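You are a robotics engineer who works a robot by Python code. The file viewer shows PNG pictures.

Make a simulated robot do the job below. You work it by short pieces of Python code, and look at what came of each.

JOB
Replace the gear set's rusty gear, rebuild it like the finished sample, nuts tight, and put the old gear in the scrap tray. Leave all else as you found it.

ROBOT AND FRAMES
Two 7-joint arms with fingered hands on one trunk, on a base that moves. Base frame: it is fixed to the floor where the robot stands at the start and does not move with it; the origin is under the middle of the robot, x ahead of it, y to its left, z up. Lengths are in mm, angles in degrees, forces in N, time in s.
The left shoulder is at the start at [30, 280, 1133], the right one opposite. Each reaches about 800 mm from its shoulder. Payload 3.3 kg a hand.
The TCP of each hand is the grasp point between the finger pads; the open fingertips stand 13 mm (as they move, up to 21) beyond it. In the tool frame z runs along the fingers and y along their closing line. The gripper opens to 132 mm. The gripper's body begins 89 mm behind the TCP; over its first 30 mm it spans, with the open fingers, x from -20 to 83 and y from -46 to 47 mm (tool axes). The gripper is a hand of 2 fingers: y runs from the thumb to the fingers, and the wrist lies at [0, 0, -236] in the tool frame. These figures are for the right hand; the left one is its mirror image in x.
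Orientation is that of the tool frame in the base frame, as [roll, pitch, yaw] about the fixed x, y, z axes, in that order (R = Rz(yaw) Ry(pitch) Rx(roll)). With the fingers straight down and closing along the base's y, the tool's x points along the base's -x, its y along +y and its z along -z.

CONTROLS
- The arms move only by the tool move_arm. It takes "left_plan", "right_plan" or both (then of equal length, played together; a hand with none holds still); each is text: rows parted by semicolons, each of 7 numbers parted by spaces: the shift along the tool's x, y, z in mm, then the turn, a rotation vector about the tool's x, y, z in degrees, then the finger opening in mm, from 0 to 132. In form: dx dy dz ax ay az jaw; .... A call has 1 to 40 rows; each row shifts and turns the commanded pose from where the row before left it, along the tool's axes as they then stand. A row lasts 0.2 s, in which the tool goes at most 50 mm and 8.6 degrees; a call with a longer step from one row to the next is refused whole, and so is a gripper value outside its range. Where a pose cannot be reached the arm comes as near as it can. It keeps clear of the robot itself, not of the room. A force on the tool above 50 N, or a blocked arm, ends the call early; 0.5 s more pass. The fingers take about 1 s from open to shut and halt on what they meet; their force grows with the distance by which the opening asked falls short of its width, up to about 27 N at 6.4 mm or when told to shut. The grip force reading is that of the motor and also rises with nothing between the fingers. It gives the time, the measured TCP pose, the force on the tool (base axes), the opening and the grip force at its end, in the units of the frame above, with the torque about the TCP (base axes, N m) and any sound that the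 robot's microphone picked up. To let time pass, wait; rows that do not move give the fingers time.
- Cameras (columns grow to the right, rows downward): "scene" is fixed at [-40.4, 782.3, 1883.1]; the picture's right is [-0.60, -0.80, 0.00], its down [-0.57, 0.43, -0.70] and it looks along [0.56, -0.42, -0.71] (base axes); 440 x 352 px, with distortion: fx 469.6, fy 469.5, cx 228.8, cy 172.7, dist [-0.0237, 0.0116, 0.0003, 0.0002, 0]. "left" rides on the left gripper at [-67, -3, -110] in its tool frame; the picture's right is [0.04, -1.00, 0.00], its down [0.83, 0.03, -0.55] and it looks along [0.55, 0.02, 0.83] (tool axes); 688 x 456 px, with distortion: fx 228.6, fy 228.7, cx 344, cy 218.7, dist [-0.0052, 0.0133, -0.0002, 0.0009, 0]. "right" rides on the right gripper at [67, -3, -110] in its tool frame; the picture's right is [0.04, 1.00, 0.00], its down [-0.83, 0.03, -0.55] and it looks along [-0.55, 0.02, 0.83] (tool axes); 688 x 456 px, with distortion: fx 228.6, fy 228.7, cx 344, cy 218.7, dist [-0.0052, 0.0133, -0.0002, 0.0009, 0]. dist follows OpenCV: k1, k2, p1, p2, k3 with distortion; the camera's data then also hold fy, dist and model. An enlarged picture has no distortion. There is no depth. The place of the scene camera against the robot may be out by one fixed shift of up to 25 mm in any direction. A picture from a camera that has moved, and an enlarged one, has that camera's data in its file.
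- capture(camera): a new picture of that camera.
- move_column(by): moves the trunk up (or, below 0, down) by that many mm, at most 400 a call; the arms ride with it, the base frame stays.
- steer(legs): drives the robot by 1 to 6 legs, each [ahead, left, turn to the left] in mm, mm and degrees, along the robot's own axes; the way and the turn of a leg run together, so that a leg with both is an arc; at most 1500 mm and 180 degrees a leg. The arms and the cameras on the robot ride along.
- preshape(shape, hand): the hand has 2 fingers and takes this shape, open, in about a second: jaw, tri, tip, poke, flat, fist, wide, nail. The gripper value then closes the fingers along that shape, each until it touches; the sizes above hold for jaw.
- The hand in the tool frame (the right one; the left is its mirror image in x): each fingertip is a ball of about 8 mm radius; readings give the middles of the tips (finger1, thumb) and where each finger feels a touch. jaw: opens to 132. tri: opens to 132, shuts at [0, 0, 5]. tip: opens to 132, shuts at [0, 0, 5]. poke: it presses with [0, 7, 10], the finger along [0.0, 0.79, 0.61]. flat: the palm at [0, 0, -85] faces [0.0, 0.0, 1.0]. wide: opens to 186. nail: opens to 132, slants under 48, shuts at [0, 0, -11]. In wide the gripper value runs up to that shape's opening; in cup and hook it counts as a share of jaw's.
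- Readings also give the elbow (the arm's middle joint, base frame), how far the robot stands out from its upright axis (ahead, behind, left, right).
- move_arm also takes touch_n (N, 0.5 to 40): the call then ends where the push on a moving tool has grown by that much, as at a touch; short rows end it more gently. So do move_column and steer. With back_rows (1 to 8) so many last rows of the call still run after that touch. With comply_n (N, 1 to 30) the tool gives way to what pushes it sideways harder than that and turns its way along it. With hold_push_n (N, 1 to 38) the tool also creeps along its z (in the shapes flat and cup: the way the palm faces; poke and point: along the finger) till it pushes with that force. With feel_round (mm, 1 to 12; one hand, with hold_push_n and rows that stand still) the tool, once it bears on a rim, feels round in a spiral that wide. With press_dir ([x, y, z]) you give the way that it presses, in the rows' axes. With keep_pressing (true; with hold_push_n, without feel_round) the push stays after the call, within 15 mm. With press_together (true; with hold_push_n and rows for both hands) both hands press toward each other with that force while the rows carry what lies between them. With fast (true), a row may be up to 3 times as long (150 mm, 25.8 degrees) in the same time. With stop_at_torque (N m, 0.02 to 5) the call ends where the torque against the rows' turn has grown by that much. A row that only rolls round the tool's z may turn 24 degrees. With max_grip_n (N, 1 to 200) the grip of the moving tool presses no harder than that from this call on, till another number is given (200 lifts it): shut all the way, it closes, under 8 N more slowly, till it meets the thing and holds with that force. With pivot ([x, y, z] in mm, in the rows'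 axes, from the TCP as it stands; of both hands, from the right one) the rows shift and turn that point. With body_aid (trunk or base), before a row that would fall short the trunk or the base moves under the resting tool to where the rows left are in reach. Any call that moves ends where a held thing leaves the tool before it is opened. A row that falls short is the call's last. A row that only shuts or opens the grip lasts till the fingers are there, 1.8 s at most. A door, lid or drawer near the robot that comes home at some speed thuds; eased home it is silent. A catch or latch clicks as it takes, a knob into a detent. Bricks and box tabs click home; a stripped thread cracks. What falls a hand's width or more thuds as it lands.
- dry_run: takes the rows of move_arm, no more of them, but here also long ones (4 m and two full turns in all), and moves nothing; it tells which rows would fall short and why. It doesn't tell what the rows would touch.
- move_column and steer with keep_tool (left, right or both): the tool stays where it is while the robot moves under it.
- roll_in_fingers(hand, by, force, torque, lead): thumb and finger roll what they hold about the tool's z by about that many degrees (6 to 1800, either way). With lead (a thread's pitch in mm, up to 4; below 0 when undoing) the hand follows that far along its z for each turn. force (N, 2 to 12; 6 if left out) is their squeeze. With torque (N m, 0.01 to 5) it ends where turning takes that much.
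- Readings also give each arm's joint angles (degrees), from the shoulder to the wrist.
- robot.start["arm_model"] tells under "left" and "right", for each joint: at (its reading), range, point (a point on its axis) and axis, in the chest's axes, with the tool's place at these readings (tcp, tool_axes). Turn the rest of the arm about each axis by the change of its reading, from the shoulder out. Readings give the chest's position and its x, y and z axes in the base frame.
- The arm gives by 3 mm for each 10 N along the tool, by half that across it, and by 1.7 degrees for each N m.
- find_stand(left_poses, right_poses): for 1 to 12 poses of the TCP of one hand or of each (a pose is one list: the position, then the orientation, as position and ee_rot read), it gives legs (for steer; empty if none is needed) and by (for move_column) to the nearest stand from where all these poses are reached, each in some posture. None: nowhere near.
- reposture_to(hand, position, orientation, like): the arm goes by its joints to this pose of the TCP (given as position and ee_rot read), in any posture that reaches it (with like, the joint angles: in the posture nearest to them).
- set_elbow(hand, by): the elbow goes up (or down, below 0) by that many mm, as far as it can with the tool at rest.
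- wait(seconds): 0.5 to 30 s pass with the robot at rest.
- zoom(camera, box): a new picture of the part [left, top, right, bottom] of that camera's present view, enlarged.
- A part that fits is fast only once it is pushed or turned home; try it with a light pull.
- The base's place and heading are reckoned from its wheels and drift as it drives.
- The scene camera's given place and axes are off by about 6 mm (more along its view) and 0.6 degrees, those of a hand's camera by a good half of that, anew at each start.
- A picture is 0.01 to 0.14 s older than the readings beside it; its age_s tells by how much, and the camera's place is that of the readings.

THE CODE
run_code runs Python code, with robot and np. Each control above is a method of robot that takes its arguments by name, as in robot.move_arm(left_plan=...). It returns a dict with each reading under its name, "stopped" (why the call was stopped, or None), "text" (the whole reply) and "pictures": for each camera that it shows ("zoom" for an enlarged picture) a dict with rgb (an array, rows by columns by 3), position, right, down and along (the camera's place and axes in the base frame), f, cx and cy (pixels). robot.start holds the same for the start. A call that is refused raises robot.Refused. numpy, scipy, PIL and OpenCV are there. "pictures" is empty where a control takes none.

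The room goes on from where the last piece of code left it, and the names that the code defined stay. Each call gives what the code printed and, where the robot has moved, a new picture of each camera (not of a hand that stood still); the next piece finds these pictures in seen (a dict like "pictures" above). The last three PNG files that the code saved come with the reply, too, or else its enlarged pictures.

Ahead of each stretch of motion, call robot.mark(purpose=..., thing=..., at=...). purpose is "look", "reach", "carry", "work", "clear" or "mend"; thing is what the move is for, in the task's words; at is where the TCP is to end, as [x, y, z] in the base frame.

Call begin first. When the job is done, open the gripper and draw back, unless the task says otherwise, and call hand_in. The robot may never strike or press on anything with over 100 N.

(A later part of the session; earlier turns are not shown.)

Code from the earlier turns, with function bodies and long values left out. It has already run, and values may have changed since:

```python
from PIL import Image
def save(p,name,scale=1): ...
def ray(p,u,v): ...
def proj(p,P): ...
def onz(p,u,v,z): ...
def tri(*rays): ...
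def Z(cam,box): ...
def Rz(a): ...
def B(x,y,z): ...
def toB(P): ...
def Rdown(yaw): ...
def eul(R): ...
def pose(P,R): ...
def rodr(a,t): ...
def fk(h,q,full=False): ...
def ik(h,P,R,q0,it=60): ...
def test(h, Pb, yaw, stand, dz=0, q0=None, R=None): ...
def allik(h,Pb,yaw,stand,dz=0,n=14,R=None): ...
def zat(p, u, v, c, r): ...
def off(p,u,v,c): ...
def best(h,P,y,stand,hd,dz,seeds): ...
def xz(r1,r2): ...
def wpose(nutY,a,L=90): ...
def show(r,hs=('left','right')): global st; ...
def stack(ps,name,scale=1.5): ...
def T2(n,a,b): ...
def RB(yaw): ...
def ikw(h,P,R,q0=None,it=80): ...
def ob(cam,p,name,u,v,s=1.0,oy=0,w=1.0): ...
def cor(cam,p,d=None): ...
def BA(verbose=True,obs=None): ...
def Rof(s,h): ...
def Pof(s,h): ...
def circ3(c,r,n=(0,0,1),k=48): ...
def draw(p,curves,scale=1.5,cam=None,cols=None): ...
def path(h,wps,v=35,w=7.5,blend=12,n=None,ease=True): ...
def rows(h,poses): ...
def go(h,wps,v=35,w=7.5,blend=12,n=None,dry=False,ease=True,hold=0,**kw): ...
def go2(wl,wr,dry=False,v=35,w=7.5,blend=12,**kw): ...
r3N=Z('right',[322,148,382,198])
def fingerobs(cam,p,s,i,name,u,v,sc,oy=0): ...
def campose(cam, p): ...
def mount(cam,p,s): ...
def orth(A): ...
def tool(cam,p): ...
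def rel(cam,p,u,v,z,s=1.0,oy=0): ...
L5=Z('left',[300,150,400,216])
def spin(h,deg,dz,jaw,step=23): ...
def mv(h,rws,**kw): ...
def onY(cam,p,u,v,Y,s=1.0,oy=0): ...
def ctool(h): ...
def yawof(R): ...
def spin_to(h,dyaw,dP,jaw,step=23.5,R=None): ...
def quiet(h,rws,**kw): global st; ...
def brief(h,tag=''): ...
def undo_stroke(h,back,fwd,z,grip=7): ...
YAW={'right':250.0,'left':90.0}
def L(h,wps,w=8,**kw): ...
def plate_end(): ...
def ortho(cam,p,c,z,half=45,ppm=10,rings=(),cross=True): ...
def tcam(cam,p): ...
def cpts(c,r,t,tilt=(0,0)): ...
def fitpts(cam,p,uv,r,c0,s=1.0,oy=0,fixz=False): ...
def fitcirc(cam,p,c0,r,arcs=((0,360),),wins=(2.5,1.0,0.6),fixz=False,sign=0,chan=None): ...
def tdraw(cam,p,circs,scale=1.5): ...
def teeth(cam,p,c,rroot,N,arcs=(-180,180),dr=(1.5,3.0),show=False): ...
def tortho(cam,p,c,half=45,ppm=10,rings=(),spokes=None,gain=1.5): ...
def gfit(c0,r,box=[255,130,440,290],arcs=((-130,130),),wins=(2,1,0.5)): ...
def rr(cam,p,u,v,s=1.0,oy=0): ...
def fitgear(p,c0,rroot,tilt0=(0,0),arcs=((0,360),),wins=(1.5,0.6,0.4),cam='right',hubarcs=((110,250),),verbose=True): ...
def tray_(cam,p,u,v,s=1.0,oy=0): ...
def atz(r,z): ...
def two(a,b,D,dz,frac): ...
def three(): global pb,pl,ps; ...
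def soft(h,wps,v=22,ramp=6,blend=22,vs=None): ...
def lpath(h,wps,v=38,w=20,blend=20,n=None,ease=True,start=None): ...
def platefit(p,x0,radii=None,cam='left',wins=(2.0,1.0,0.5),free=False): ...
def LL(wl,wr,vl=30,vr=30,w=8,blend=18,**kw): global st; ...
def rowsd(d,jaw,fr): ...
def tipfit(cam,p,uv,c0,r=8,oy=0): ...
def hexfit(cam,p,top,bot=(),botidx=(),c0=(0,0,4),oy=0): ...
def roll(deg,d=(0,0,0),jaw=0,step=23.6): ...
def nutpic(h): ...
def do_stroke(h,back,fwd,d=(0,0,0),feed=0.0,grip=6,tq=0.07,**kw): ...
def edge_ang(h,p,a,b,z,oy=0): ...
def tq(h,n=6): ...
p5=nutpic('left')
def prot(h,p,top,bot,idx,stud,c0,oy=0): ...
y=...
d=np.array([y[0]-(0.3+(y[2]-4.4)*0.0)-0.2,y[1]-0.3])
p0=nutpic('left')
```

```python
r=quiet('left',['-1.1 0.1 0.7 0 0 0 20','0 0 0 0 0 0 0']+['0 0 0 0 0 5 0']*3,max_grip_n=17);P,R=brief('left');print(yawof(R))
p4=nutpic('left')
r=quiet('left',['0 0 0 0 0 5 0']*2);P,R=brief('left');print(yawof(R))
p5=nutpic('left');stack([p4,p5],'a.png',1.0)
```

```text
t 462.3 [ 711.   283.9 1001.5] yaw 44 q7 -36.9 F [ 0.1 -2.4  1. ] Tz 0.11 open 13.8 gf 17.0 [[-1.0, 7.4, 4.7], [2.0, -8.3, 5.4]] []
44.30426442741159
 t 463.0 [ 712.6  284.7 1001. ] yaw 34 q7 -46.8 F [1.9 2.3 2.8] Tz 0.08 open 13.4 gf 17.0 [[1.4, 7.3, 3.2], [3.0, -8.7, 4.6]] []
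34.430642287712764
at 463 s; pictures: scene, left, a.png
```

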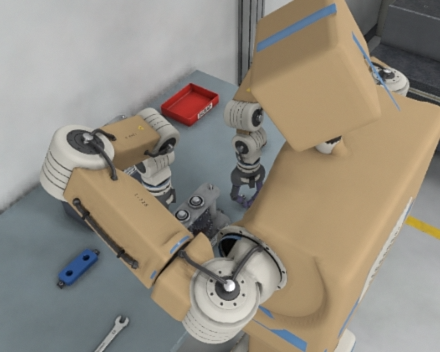

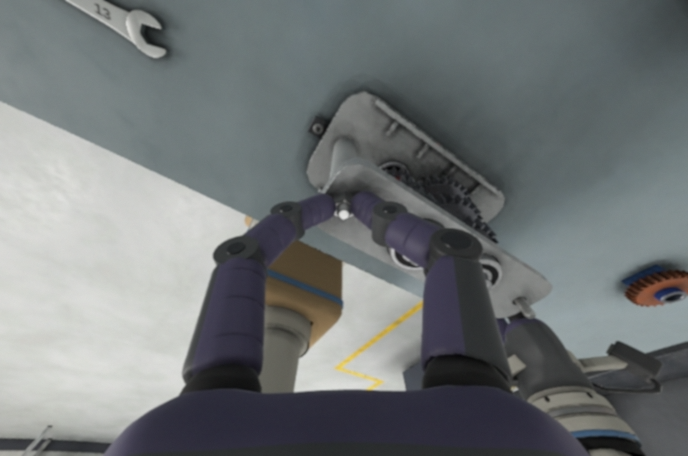

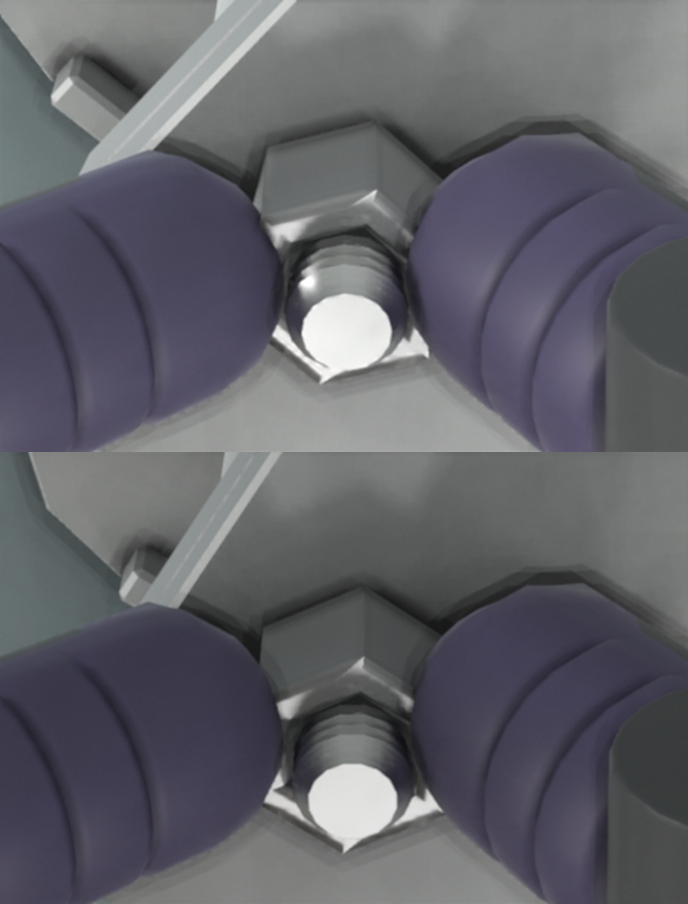

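```python
robot.mark(purpose='clear',thing='left nut',at=B(715,380,1060).tolist())
r=quiet('left',['0 0 0 0 0 0 26']);YAW['left']=34
r=L('left',[(712,284,1040,40,26),(715,380,1060,90,40)],v=24,blend=16)
robot.mark(purpose='mend',thing='right nut',at=B(683,-8,875).tolist())
pR=Z('right',[310,125,386,180]);Image.fromarray(pR['rgb']).save('a.png')
r=quiet('right',['0 0 -1.5 0 0 0 24','0 0 -1 0 0 0 24']+['%.2f %.2f 0 0 0 %.2f 23'%(*(Rz(-11.3*a).T@np.array([32.7,-2.2,0])*f)[:2],-11.3*f) for a,f in ((0,.15),(.15,.3),(.45,.3),(.75,.17),(.92,.08))],touch_n=3);brief('right')
pR=nutpic('right');Image.fromarray(pR['rgb']).save('b.png')
```

```text
t 467.6 [ 711.7  378.4 1058.2] yaw 90 q7 3.0 F [ 0.3  0.4 -0.4] Tz 0.0 open 38.3 gf 0.0 None []
 t 469.7 [683.3  -6.8 875.5] yaw 151 q7 -68.7 F [ 1.3 -0.4  0.6] Tz 0.01 open 23.7 gf 0.1 None []
at 470 s; pictures: scene, right, left, a.png, b.png
```

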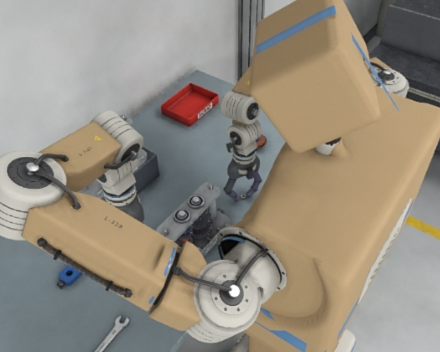

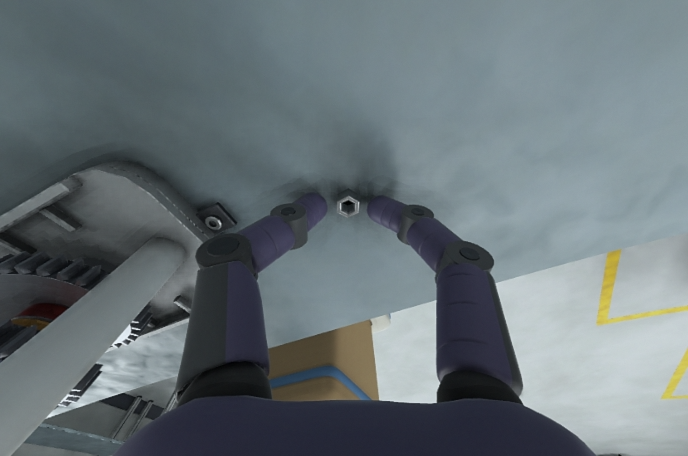

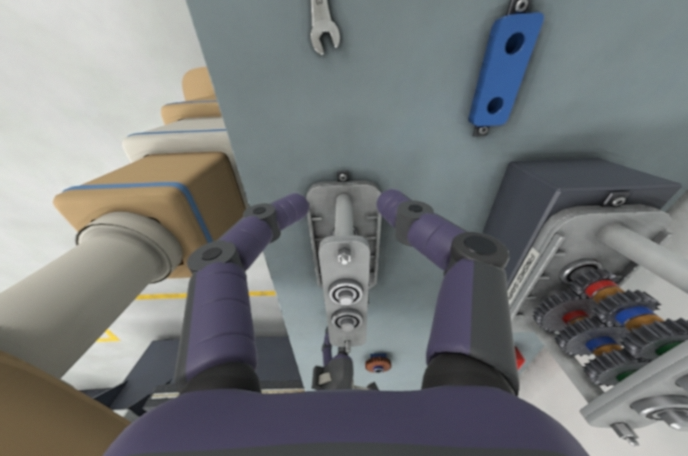

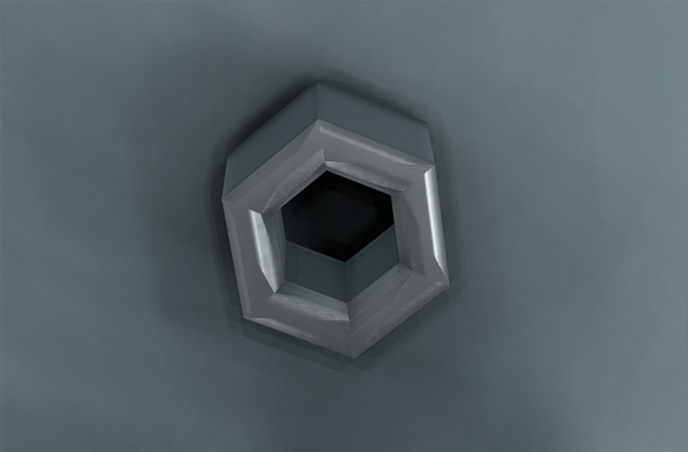

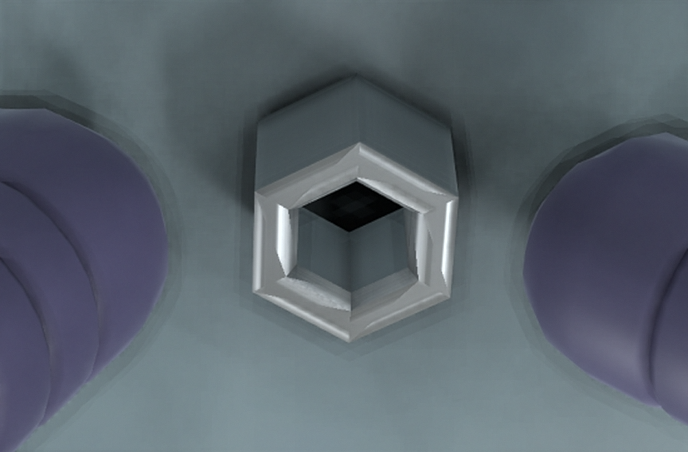

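```python
y,nb=hexfit('right',pR,[(360,141),(459,195),(451,294),(350,342),(253,292),(256,192)],[(357,73),(451,125),(258,123)],(0,1,5),c0=(0,0,6))
for z_ in (6,6.5): print(atz(tray_('right',pR,166,243),z_),atz(tray_('right',pR,524,268),z_))
```

```text
nut [0.1, 0.41, 5.55, -0.09, -0.88] phase -0.7 bottom [-0.05, 0.42, 15.55] rms 0.9
[ -0.5 -11.9   6. ] [-1.6 11.6  6. ]
[ -0.8 -11.9   6.5] [-1.9 11.7  6.5]
at 470 s; pictures: none, as the robot has not moved
```

```python
robot.mark(purpose='reach',thing='right nut',at=B(684,-7.5,874).tolist())
r=quiet('right',['1.1 0.2 0.5 0 0 -0.7 20','0 0 0.6 0 0 0 19.5','0 0 0.4 0 0 0 19.5'],touch_n=2);brief('right')
pR=nutpic('right')
```

```text
t 470.7 [686.4  -7.7 876. ] yaw 152 q7 -70.3 F [ 0.6 -0.2 -0.5] Tz 0.0 open 19.7 gf 0.0 None []
at 471 s; pictures: scene, right, 809_zoom.png
```

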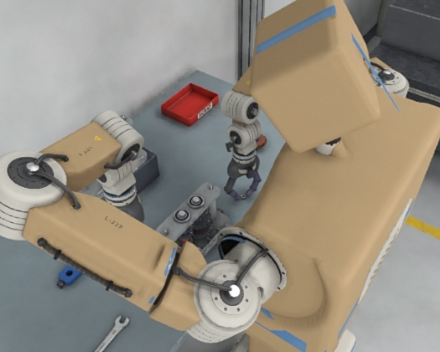

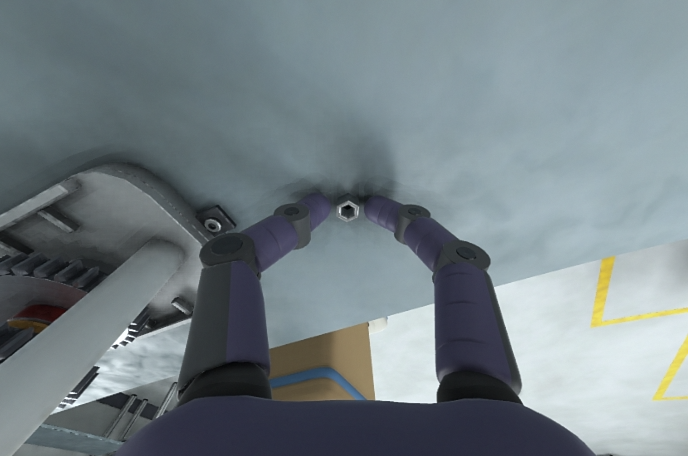

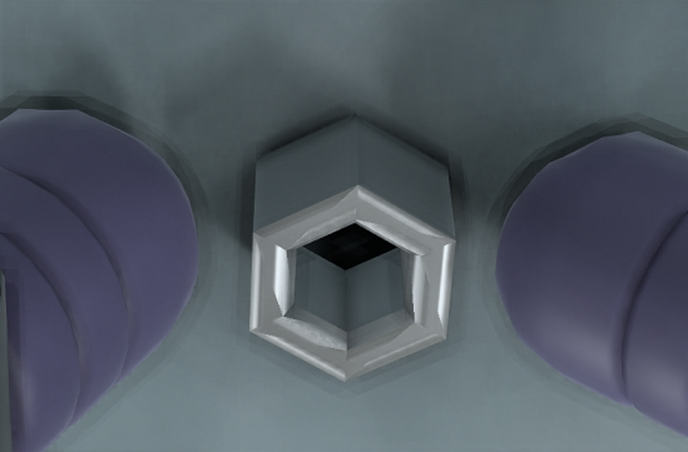

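```python
y,nb=hexfit('right',pR,[(358,184),(457,239),(446,338),(345,382),(249,331),(254,233)],[(355,113),(449,166),(256,162)],(0,1,5),c0=(-1,0,4.5))
```

```text
nut [-2.17, 0.27, 4.06, -0.14, -0.82] phase 0.3 bottom [-2.32, 0.29, 14.06] rms 0.9
at 471 s; pictures: none, as the robot has not moved
```

```python
r=quiet('right',['-0.8 0 0 0 0 0 19.5','0 0 0 0 0 0 0','0 0 0 0 0 0 0'],max_grip_n=3);brief('right')
pR=nutpic('right')
```

```text
t 471.8 [685.1  -6.6 874.9] yaw 152 q7 -69.9 F [-0.1 -0.7  0.2] Tz -0.03 open 12.2 gf 2.9 [[-2.2, 8.5, 5.6], [-2.0, -7.1, 6.0]] []
at 472 s; pictures: scene, right, 813_zoom.png
```

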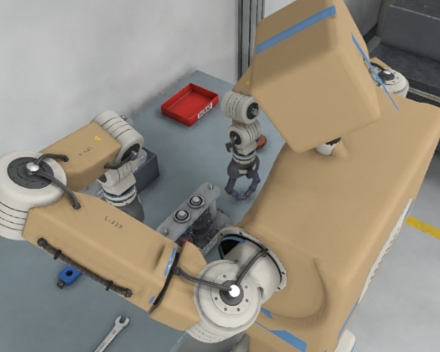

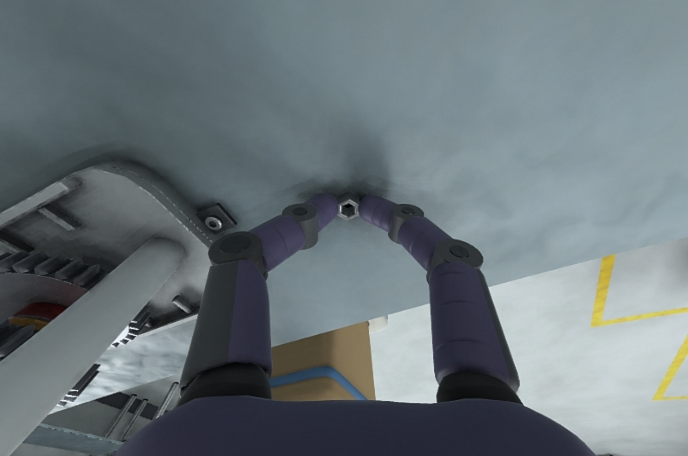

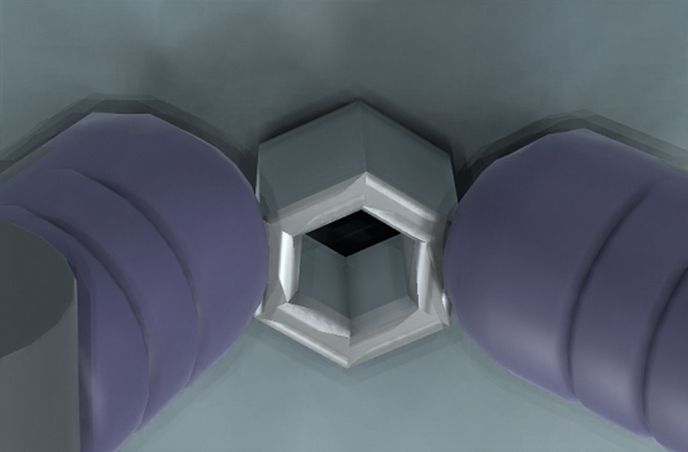

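```python
robot.mark(purpose='carry',thing='right nut',at=B(710.1,107.8,1031).tolist())
YAW['right']=152
r=L('right',[(685,-6,930,165,0),(695,45,1040,210,0),(710.1,107.8,1040,241,0),(710.1,107.8,1031,245,0)],v=27,blend=16,ease=3)
pR=Z('right',[308,162,388,227])
```

```text
t 476.1 [ 708.5  108.  1032. ] yaw -115 q7 -144.7 F [ 0.1 -0.4  0. ] Tz 0.03 open 12.5 gf 3.0 [[-2.0, 8.0, 6.4], [-1.2, -6.7, 5.2]] []
at 476 s; pictures: scene, right, 818_zoom.png
```

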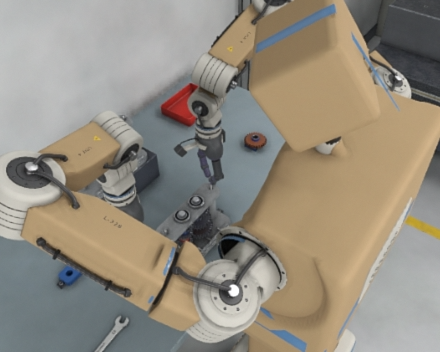

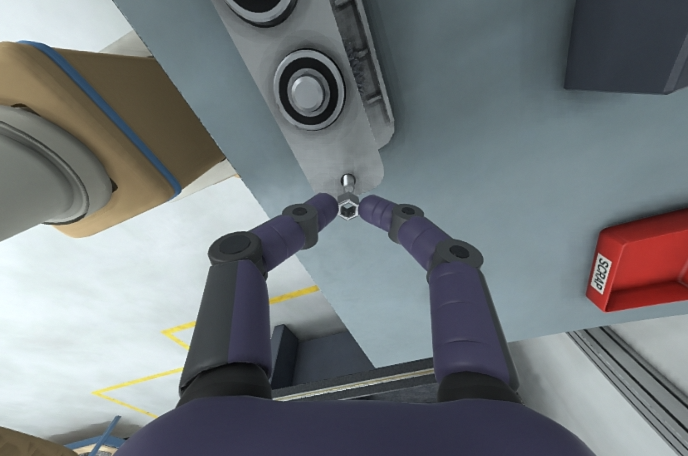

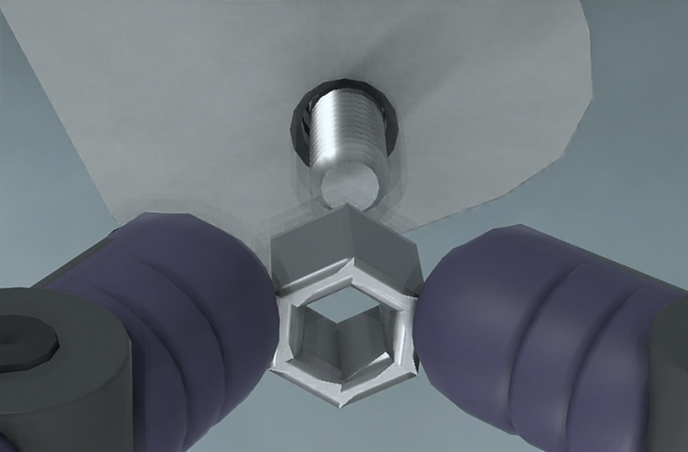

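```python
TRAY1=Z('right',[570,195,688,330]);TRAY1f=robot.capture(camera='right')['pictures']['right']
y,nb=hexfit('right',pR,[(355,257),(423,299),(417,375),(339,408),(271,369),(275,293)],[(346,203),(416,243),(272,239)],(0,1,5),c0=(-1,0,5))
pb=Z('right',[255,40,365,140])
c0=atz(tray_('right',pb,344,222),36)
cb,e=fitcirc('right',pb,c0,16.75,wins=(2.5,1,0.5),sign=1);print(cb,e)
for dz in (-1,0,1):
    s=atz(tray_('right',pR,350,187),cb[2]-7.9+dz);print(s,np.linalg.norm((s-cb)[:2]))
stack([pb,TRAY1],'a.png',1.0)
```

```text
nut [-2.85, 0.69, 7.01, 2.11, -0.35] phase 1.7 bottom [-2.92, 0.32, 17.01] rms 1.2
[ 55.3 -24.1  36.2] 0.02
[ 1.3  1.2 27.3] 59.6557480647251
[ 0.8  1.3 28.3] 60.11720431841595
[ 0.3  1.3 29.3] 60.57909659346938
at 476 s; pictures: a.png
```

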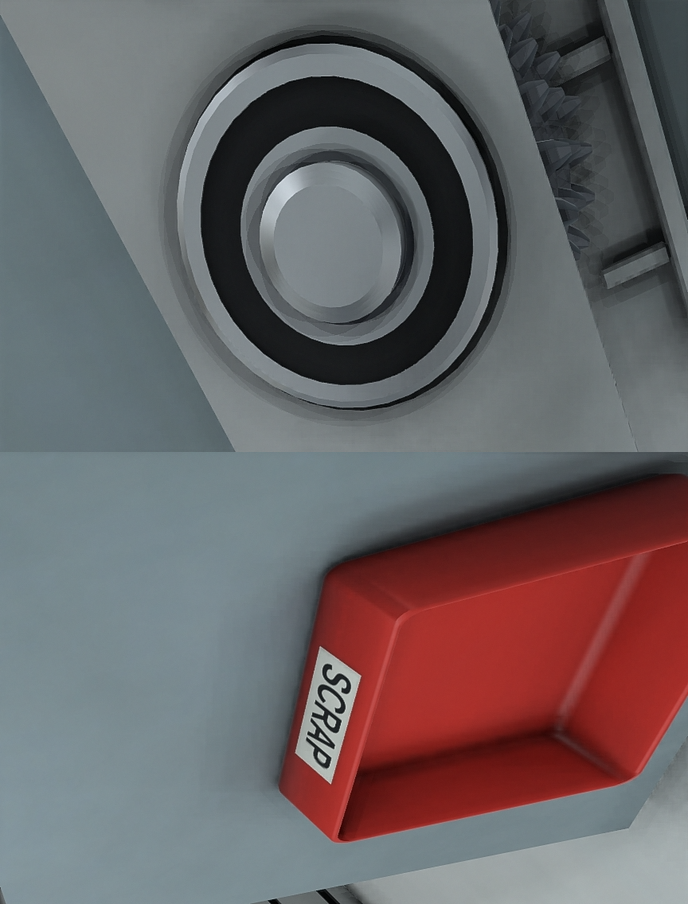

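```python
off=np.array([0.55,1.3,28.8])-cb
r=quiet('right',['1.2 0.4 2 0 0 0 0','1.2 0.4 3.5 0 0 0 0','0.6 0.1 3 0 0 0 0','0 0 1 0 0 0 0'],touch_n=2);brief('right')
pb=Z('right',[250,45,365,150])
cb,e=fitcirc('right',pb,cb+[-3,-0.9,-9.5],16.75,wins=(2.5,1,0.5),sign=1);print(cb,e,cb+off)
pR=Z('right',[319,174,375,224]);Image.fromarray(pR['rgb']).save('a.png')
```

```text
t 477.3 [ 712.   108.8 1021.3] yaw -115 q7 -145.3 F [-0.1 -0.3 -0.2] Tz 0.01 open 12.5 gf 3.0 [[-1.6, 8.3, 6.2], [-1.2, -7.2, 6.2]] []
[ 52.5 -25.9  26.6] 0.01 [-2.3 -0.5 19.2]
at 477 s; pictures: scene, right, a.png
```

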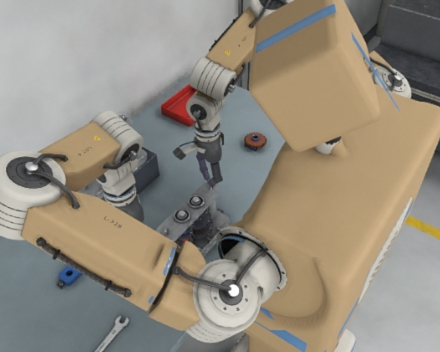

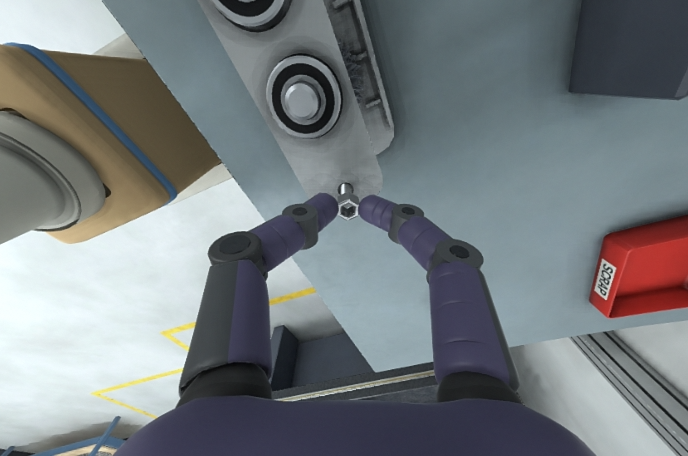

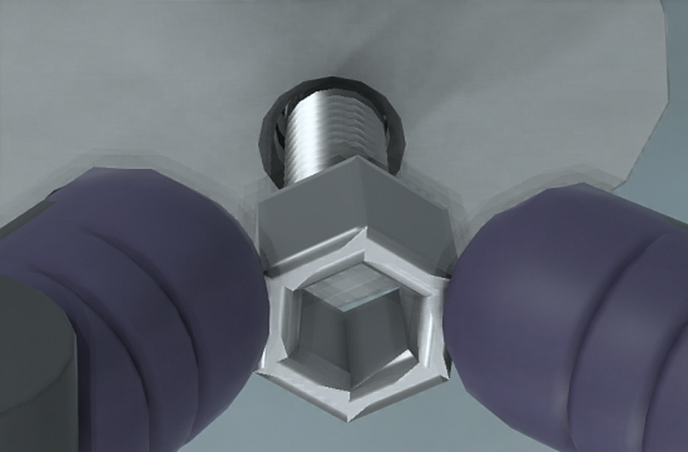

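```python
y,nb=hexfit('right',pR,[(367,226),(455,280),(448,380),(349,422),(257,372),(263,274)],[(358,155),(448,208),(259,203)],(0,1,5),c0=(-2,0,6))
d=np.clip((cb+off-nb)[:2],-1,1);print(d)
r=quiet('right',['%.2f %.2f 0.5 0 0 0 0'%tuple(d)]+['0 0 1 0 0 0 0']*14,touch_n=1.5);P,R=brief('right')
pb=Z('right',[245,50,365,160])
cb2,e=fitcirc('right',pb,cb+[-d[0],-d[1],toB(P)[2]-1021.3],16.75,wins=(2.5,1,0.5),sign=1);print(cb2,e,cb2+off)
pR=nutpic('right');Image.fromarray(pR['rgb']).save('a.png')
```

```text
nut [-2.78, 0.68, 6.77, 1.52, -0.28] phase 1.2 bottom [-2.83, 0.42, 16.77] rms 1.6
[ 0.6 -0.9]
STOP stopped in row 15 (right hand): the force on the tool changed by as much as was asked; the commanded pose now lies on the row's line, as far along as the tool got
 t 481.0 [ 711.4  109.1 1008.5] yaw -115 q7 -145.1 F [0.3 1.3 1.4] Tz 0.01 open 11.4 gf 3.4 [[-3.4, 8.0, 7.0], [-1.5, -6.8, 7.0]] []
[ 51.9 -25.   13.6] 0.02 [-2.8  0.4  6.2]
at 481 s; pictures: scene, right, a.png
```

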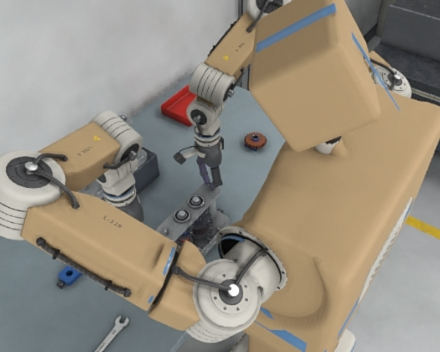

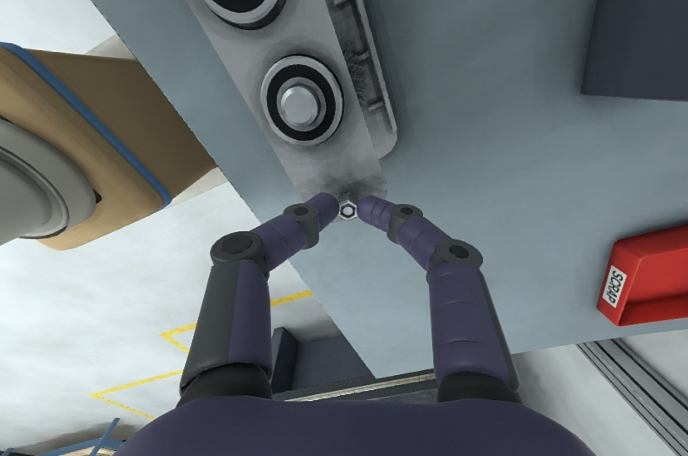

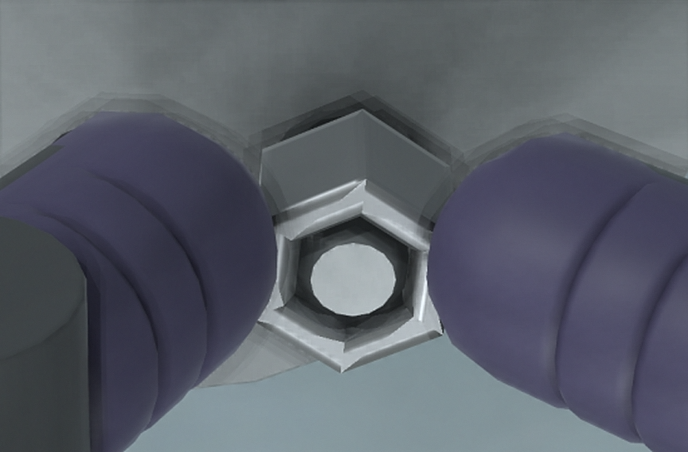

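```python
robot.mark(purpose='work',thing='right nut',at=B(710.5,108,1002).tolist())
r=quiet('right',['-1.8 0 0 0 0 8 0']+['0 0 0.05 0 0 23.2 0']*13,hold_push_n=2,max_grip_n=6,stop_at_torque=0.08);P,R=brief('right');YAW['right']=245-309.6
pR=nutpic('right');Image.fromarray(pR['rgb']).save('a.png')
```

```text
t 484.2 [ 710.3  108.9 1010.7] yaw -65 q7 158.6 F [1.4 1.9 3.6] Tz -0.02 open 9.2 gf 5.8 [[-1.4, 7.3, 11.0], [0.3, -7.6, 11.4]] []
at 484 s; pictures: scene, right, a.png
```

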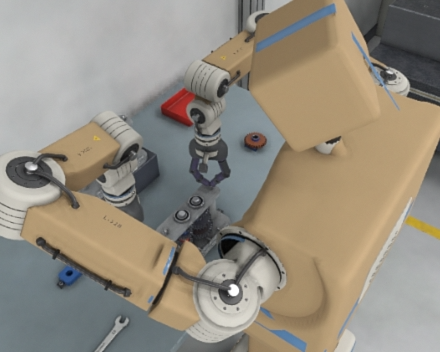

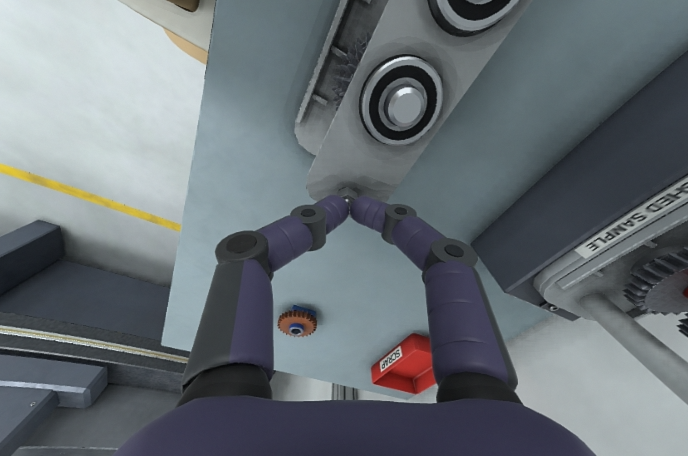

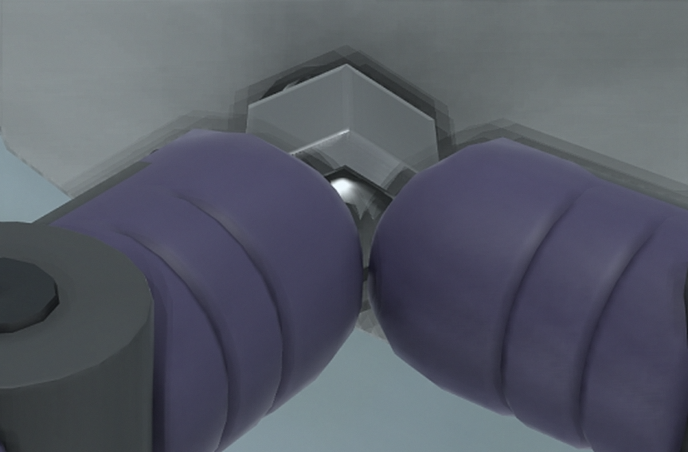

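```python
r=quiet('right',['0 0 0 0 0 0 23']+roll(-272,(0.5,-0.3,6.3),23));P,R=brief('right',' wound')
pR=nutpic('right');Image.fromarray(pR['rgb']).save('a.png')
```

```text
wound t 488.8 [ 710.5  108.4 1003.8] yaw -152 q7 -103.7 F [-0.1 -0.3 -0.6] Tz 0.0 open 23.2 gf 0.0 None []
at 489 s; pictures: scene, right, a.png
```

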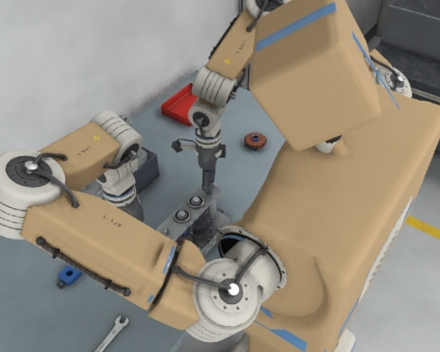

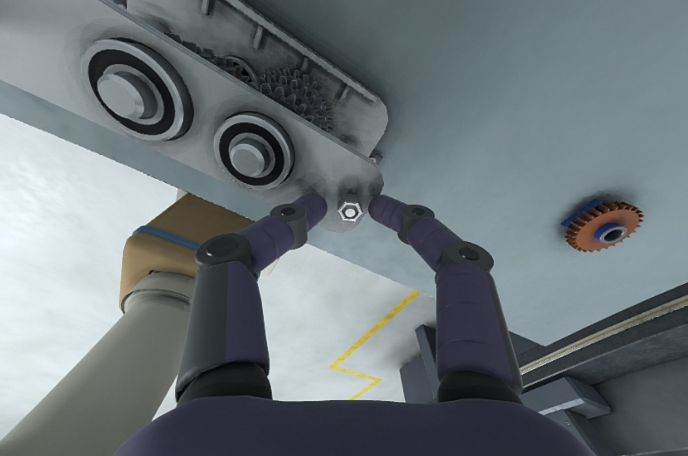

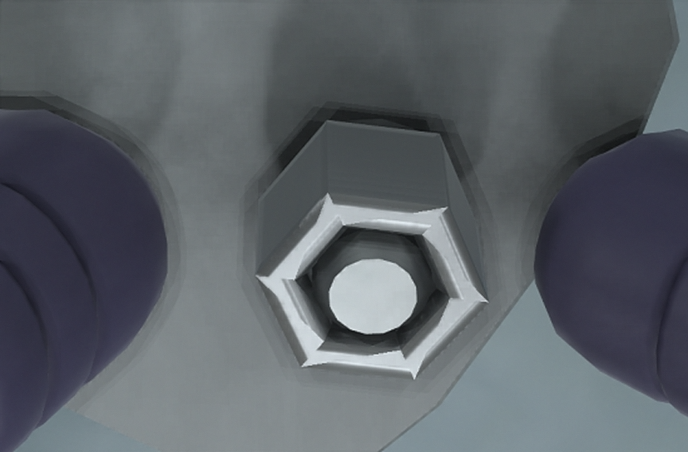

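```python
y=prot('right',pR,[(329,193),(448,207),(488,301),(415,379),(301,367),(256,276)],[(327,121),(441,133)],(0,1),(373,296),(-1,1,3))
d=(y[0]+0.5,y[1]-0.2)
r=quiet('right',['%.2f %.2f 0.3 0 0 0 20'%d,'0 0 0 0 0 0 0']+roll(272,(0,0,0.6),0),max_grip_n=6,stop_at_torque=0.07);brief('right',' turned')
p1=nutpic('right');ok=not r['stopped']
if ok:
    r=quiet('right',['0 0 0 0 0 0 22']+roll(-305,(0,0,0),22));brief('right',' wound')
p2=nutpic('right');stack([p1,p2],'a.png',1.0)
```

```text
nut [-1.03, 1.53, 1.97, -0.26, -0.49] phase -24.7 bottom [-1.11, 1.57, 11.97] rms 0.6
   protrusion 0.87
 turned t 492.3 [ 709.4  107.6 1002.7] yaw -65 q7 161.2 F [2.  2.3 0. ] Tz 0.01 open 9.8 gf 6.0 [[-0.1, 7.5, 4.2], [0.2, -5.4, 3.3]] []
 wound t 496.2 [ 709.4  107.4 1003.1] yaw -119 q7 -137.0 F [-0.1 -0.7 -0.5] Tz -0.03 open 24.0 gf 0.0 None []
at 496 s; pictures: scene, right, a.png
```

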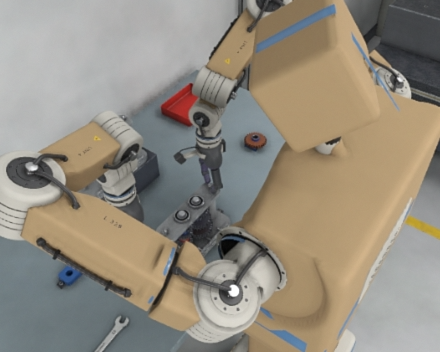

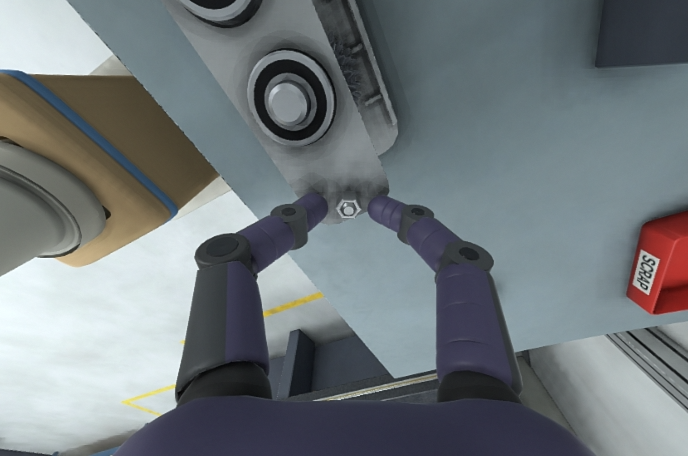

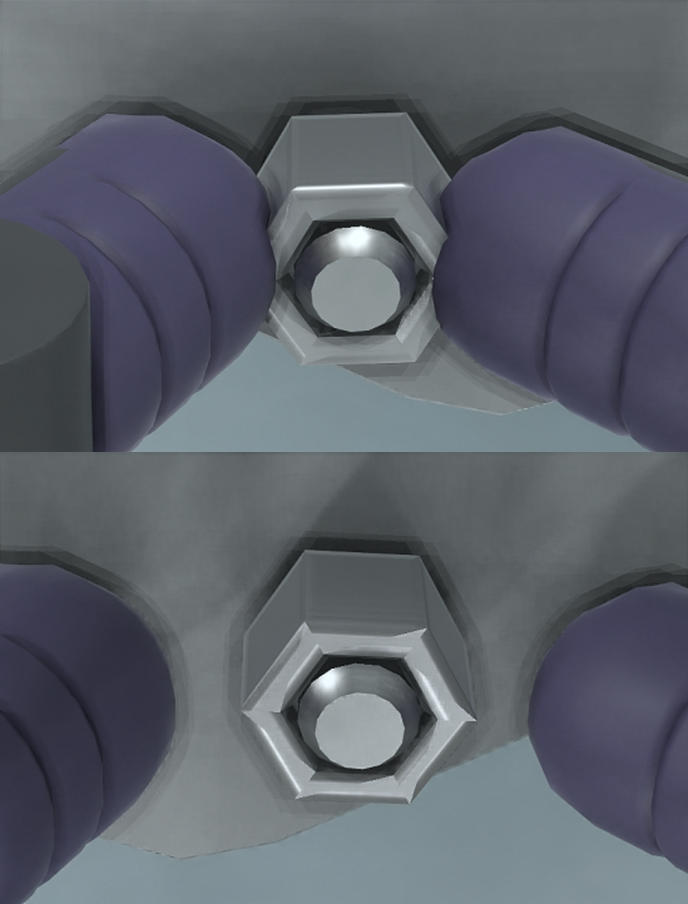

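```python
y=prot('right',p2,[(306,623),(426,629),(476,720),(410,803),(297,798),(243,712)],[(306,549),(419,554)],(0,1),(359,731),(-1,1,3),452)
r=quiet('right',['0 0.3 0 0 0 0 20','0 0 0 0 0 0 0']+roll(303,(0,0,0.6),0),max_grip_n=6,stop_at_torque=0.07);brief('right',' turned')
p1=nutpic('right');ok=not r['stopped']
if ok: ok=do_stroke('right',303,303,d=(0,0,-0.2),feed=0.6,grip=6)
p2=nutpic('right')
if ok:
    r=quiet('right',['0 0 0 0 0 0 22']+roll(-303,(0,0,-0.2),22));brief('right',' wound')
p3=nutpic('right');stack([p1,p2,p3],'a.png',1.0)
```

```text
nut [0.29, 0.64, 2.84, -0.02, 0.65] phase -29.4 bottom [0.4, 0.64, 12.84] rms 0.7
   protrusion 1.89
 turned t 500.3 [ 709.8  107.2 1001.6] yaw -63 q7 160.3 F [ 2.  -0.2  3.2] Tz 0.02 open 10.6 gf 6.1 [[-0.1, 6.8, 6.3], [1.1, -6.8, 4.9]] []
 wound t 504.2 [ 709.3  107.3 1000.3] yaw -119 q7 -137.2 F [ 0.4 -0.7  1. ] Tz 0.03 open 22.1 gf 0.0 [None, [-2.0, -22.5, 13.6]] []
STOP stopped in row 14 (right hand): the torque grew by the amount asked; the commanded pose is now the measured one
 turned t 508.1 [ 711.   103.8 1001.9] yaw -33 q7 129.5 F [ 5.5 -2.9  1.2] Tz -0.01 open 10.8 gf 5.9 [[2.9, 8.8, 7.2], [5.0, -15.7, 13.9]] []
at 508 s; pictures: scene, right, a.png
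```

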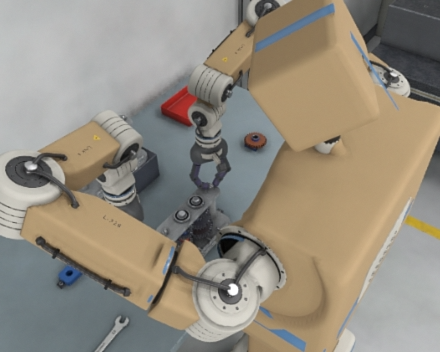

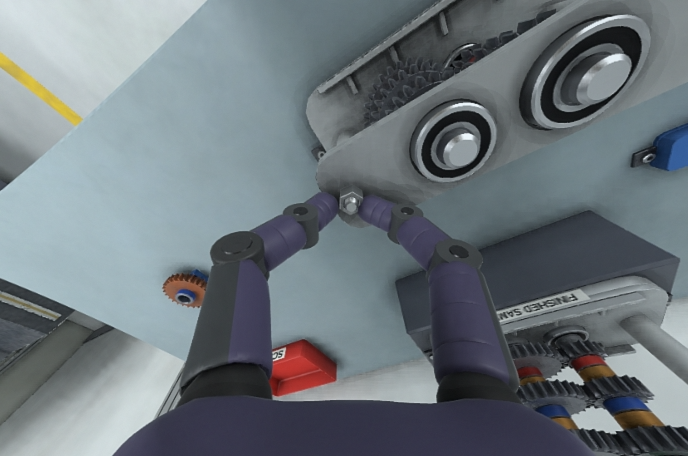

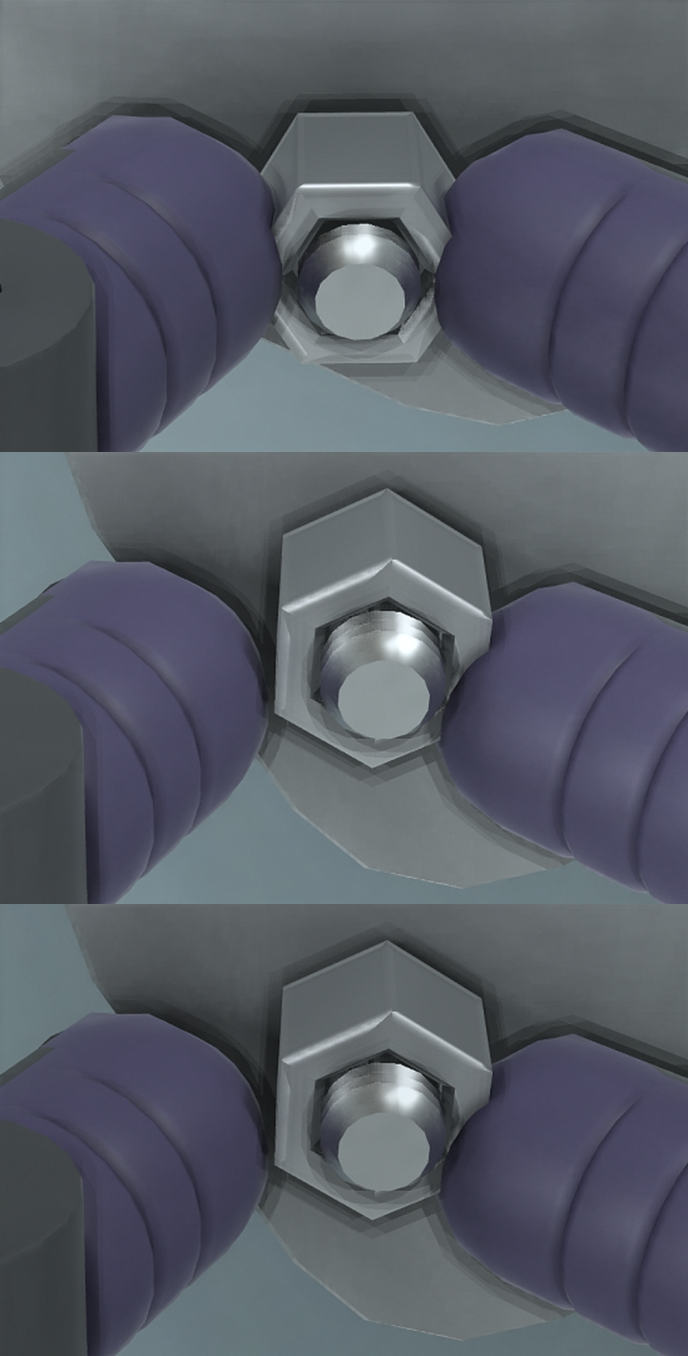

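```python
y=prot('right',p2,[(393,558),(490,618),(478,717),(373,768),(275,712),(282,612)],[(388,488),(482,545),(283,536)],(0,1,5),(384,698),(3,2,3),452)
r=quiet('right',['0 0 -1.6 0 0 0 23']+roll(-273,(y[0]-0.0,y[1]-0.3,0),23));brief('right',' wound')
p3=nutpic('right');Image.fromarray(p3['rgb']).save('a.png')
```

```text
nut [3.86, 1.88, 3.03, -0.2, 0.54] phase 0.8 bottom [3.96, 1.92, 13.03] rms 1.7
   protrusion 3.96
 wound t 511.0 [ 708.5  106.6 1002.6] yaw -119 q7 -135.5 F [-0.5  1.1 -0.6] Tz 0.02 open 23.3 gf 0.0 None []
at 511 s; pictures: scene, right, a.png
```

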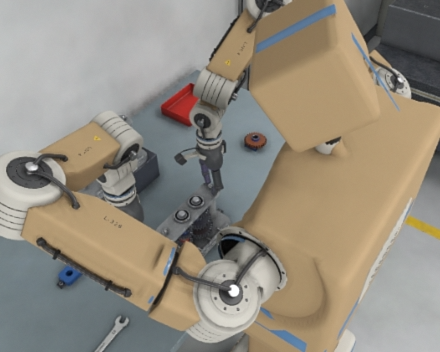

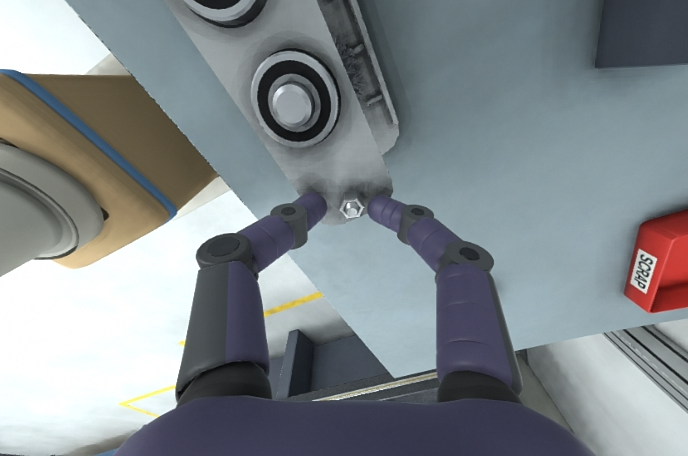

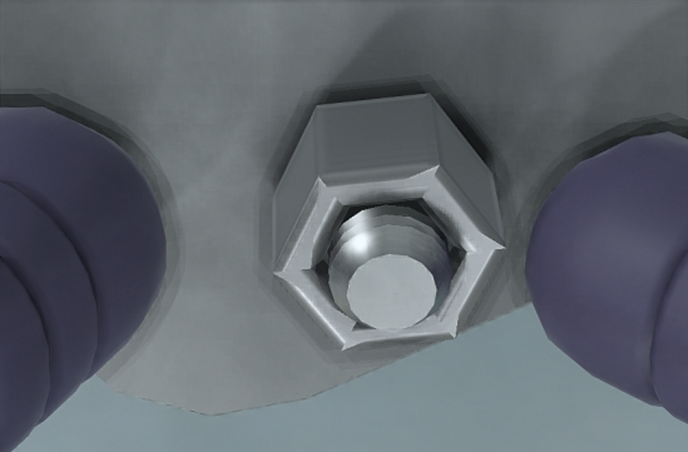

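```python
y=prot('right',p3,[(319,177),(438,165),(506,248),(455,337),(341,350),(274,273)],[(317,105),(430,94)],(0,1),(391,292),(0,2,4))
r=quiet('right',['%.2f %.2f 0 0 0 0 20'%(y[0]+0.3,y[1]-0.3),'0 0 0 0 0 0 0']+roll(303,(0,0,0.5),0),max_grip_n=7,stop_at_torque=0.07);brief('right',' turned')
p1=nutpic('right');Image.fromarray(p1['rgb']).save('a.png')
```

```text
nut [0.04, 2.54, 3.82, 0.31, -0.08] phase -38.9 bottom [0.03, 2.49, 13.82] rms 0.6
   protrusion 3.90
 turned t 515.5 [ 709.3  108.6 1003.5] yaw -63 q7 159.3 F [-1.4 -2.3  0.3] Tz 0.0 open 11.3 gf 7.1 [[-1.2, 5.9, 6.3], [1.4, -7.0, 6.0]] []
at 515 s; pictures: scene, right, a.png
```

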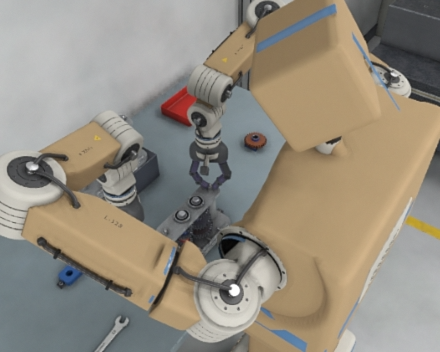

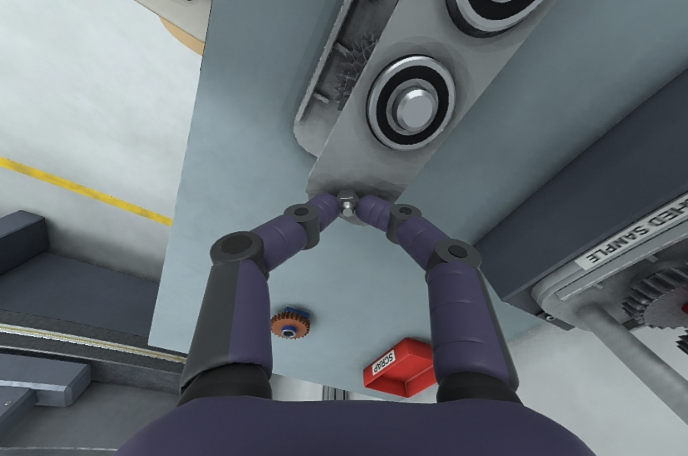

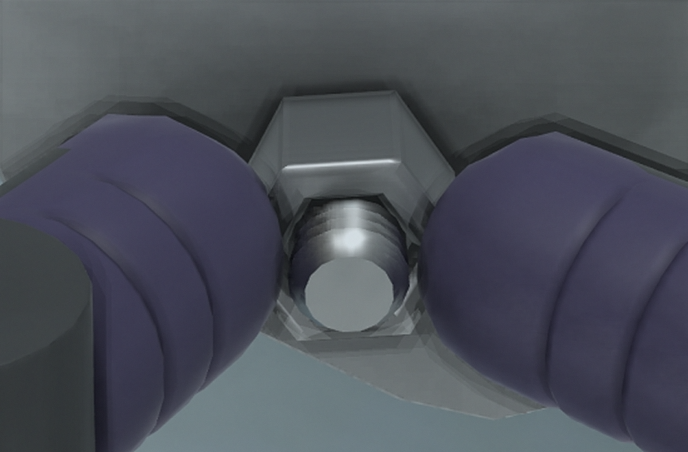

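```python
r=quiet('right',['0 0 0 0 0 0 22']+roll(-186,(0.3,-0.3,0.7),22));brief('right',' wound')
p3=nutpic('right');Image.fromarray(p3['rgb']).save('a.png')
```

```text
wound t 518.4 [ 708.4  108.  1001.8] yaw 124 q7 -19.8 F [-0.2 -0.4  0.1] Tz 0.04 open 21.0 gf 0.1 None []
at 518 s; pictures: scene, right, a.png
```

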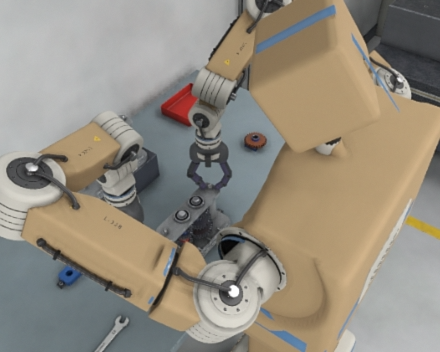

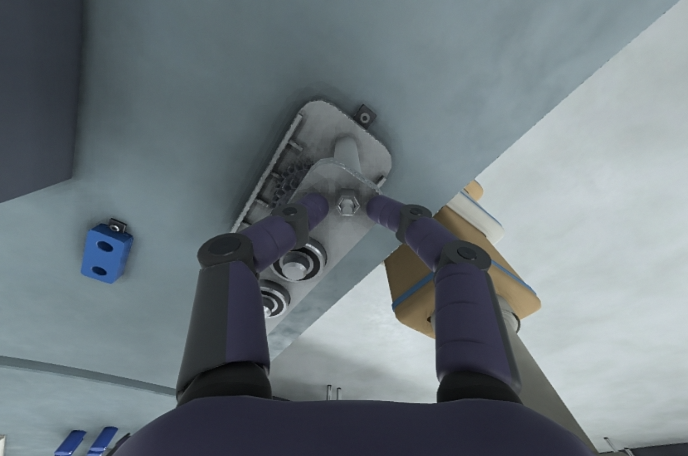

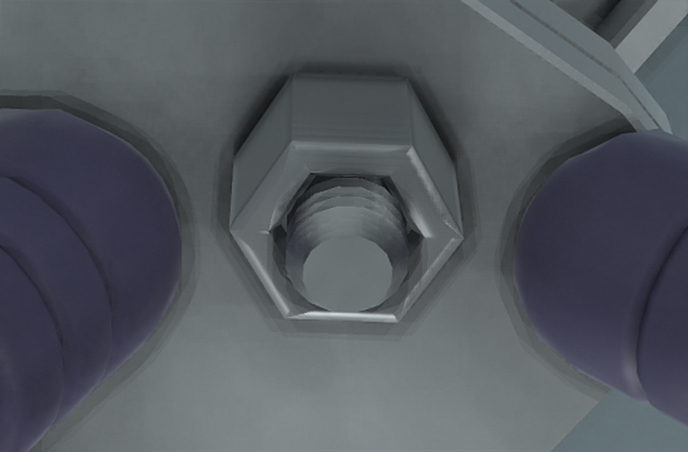

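```python
y=prot('right',p3,[(291,140),(412,144),(464,238),(400,323),(284,319),(229,231)],[(294,73),(406,76)],(0,1),(347,274),(1,0,4))
r=quiet('right',['%.2f %.2f 0.3 0 0 0 20'%(y[0]+0.3,y[1]-0.2),'0 0 0 0 0 0 0']+roll(170,(0,0,0.3),0,step=10),max_grip_n=12,stop_at_torque=0.075);P,R=brief('right',' turned');print(yawof(R))
p1=nutpic('right');Image.fromarray(p1['rgb']).save('a.png')
```

```text
nut [1.92, -0.25, 3.72, -0.58, -1.28] phase -30.1 bottom [1.69, -0.15, 13.72] rms 0.5
   protrusion 4.89
STOP stopped in row 12 (right hand): the torque grew by the amount asked; the commanded pose is now the measured one
 turned t 521.7 [ 708.8  105.8 1000.5] yaw 39 q7 60.2 F [-3.3  0.3  1.5] Tz 0.04 open 10.6 gf 12.4 [[-0.8, 7.5, 4.8], [1.0, -5.6, 5.5]] []
39.014901265079104
at 522 s; pictures: scene, right, a.png
```

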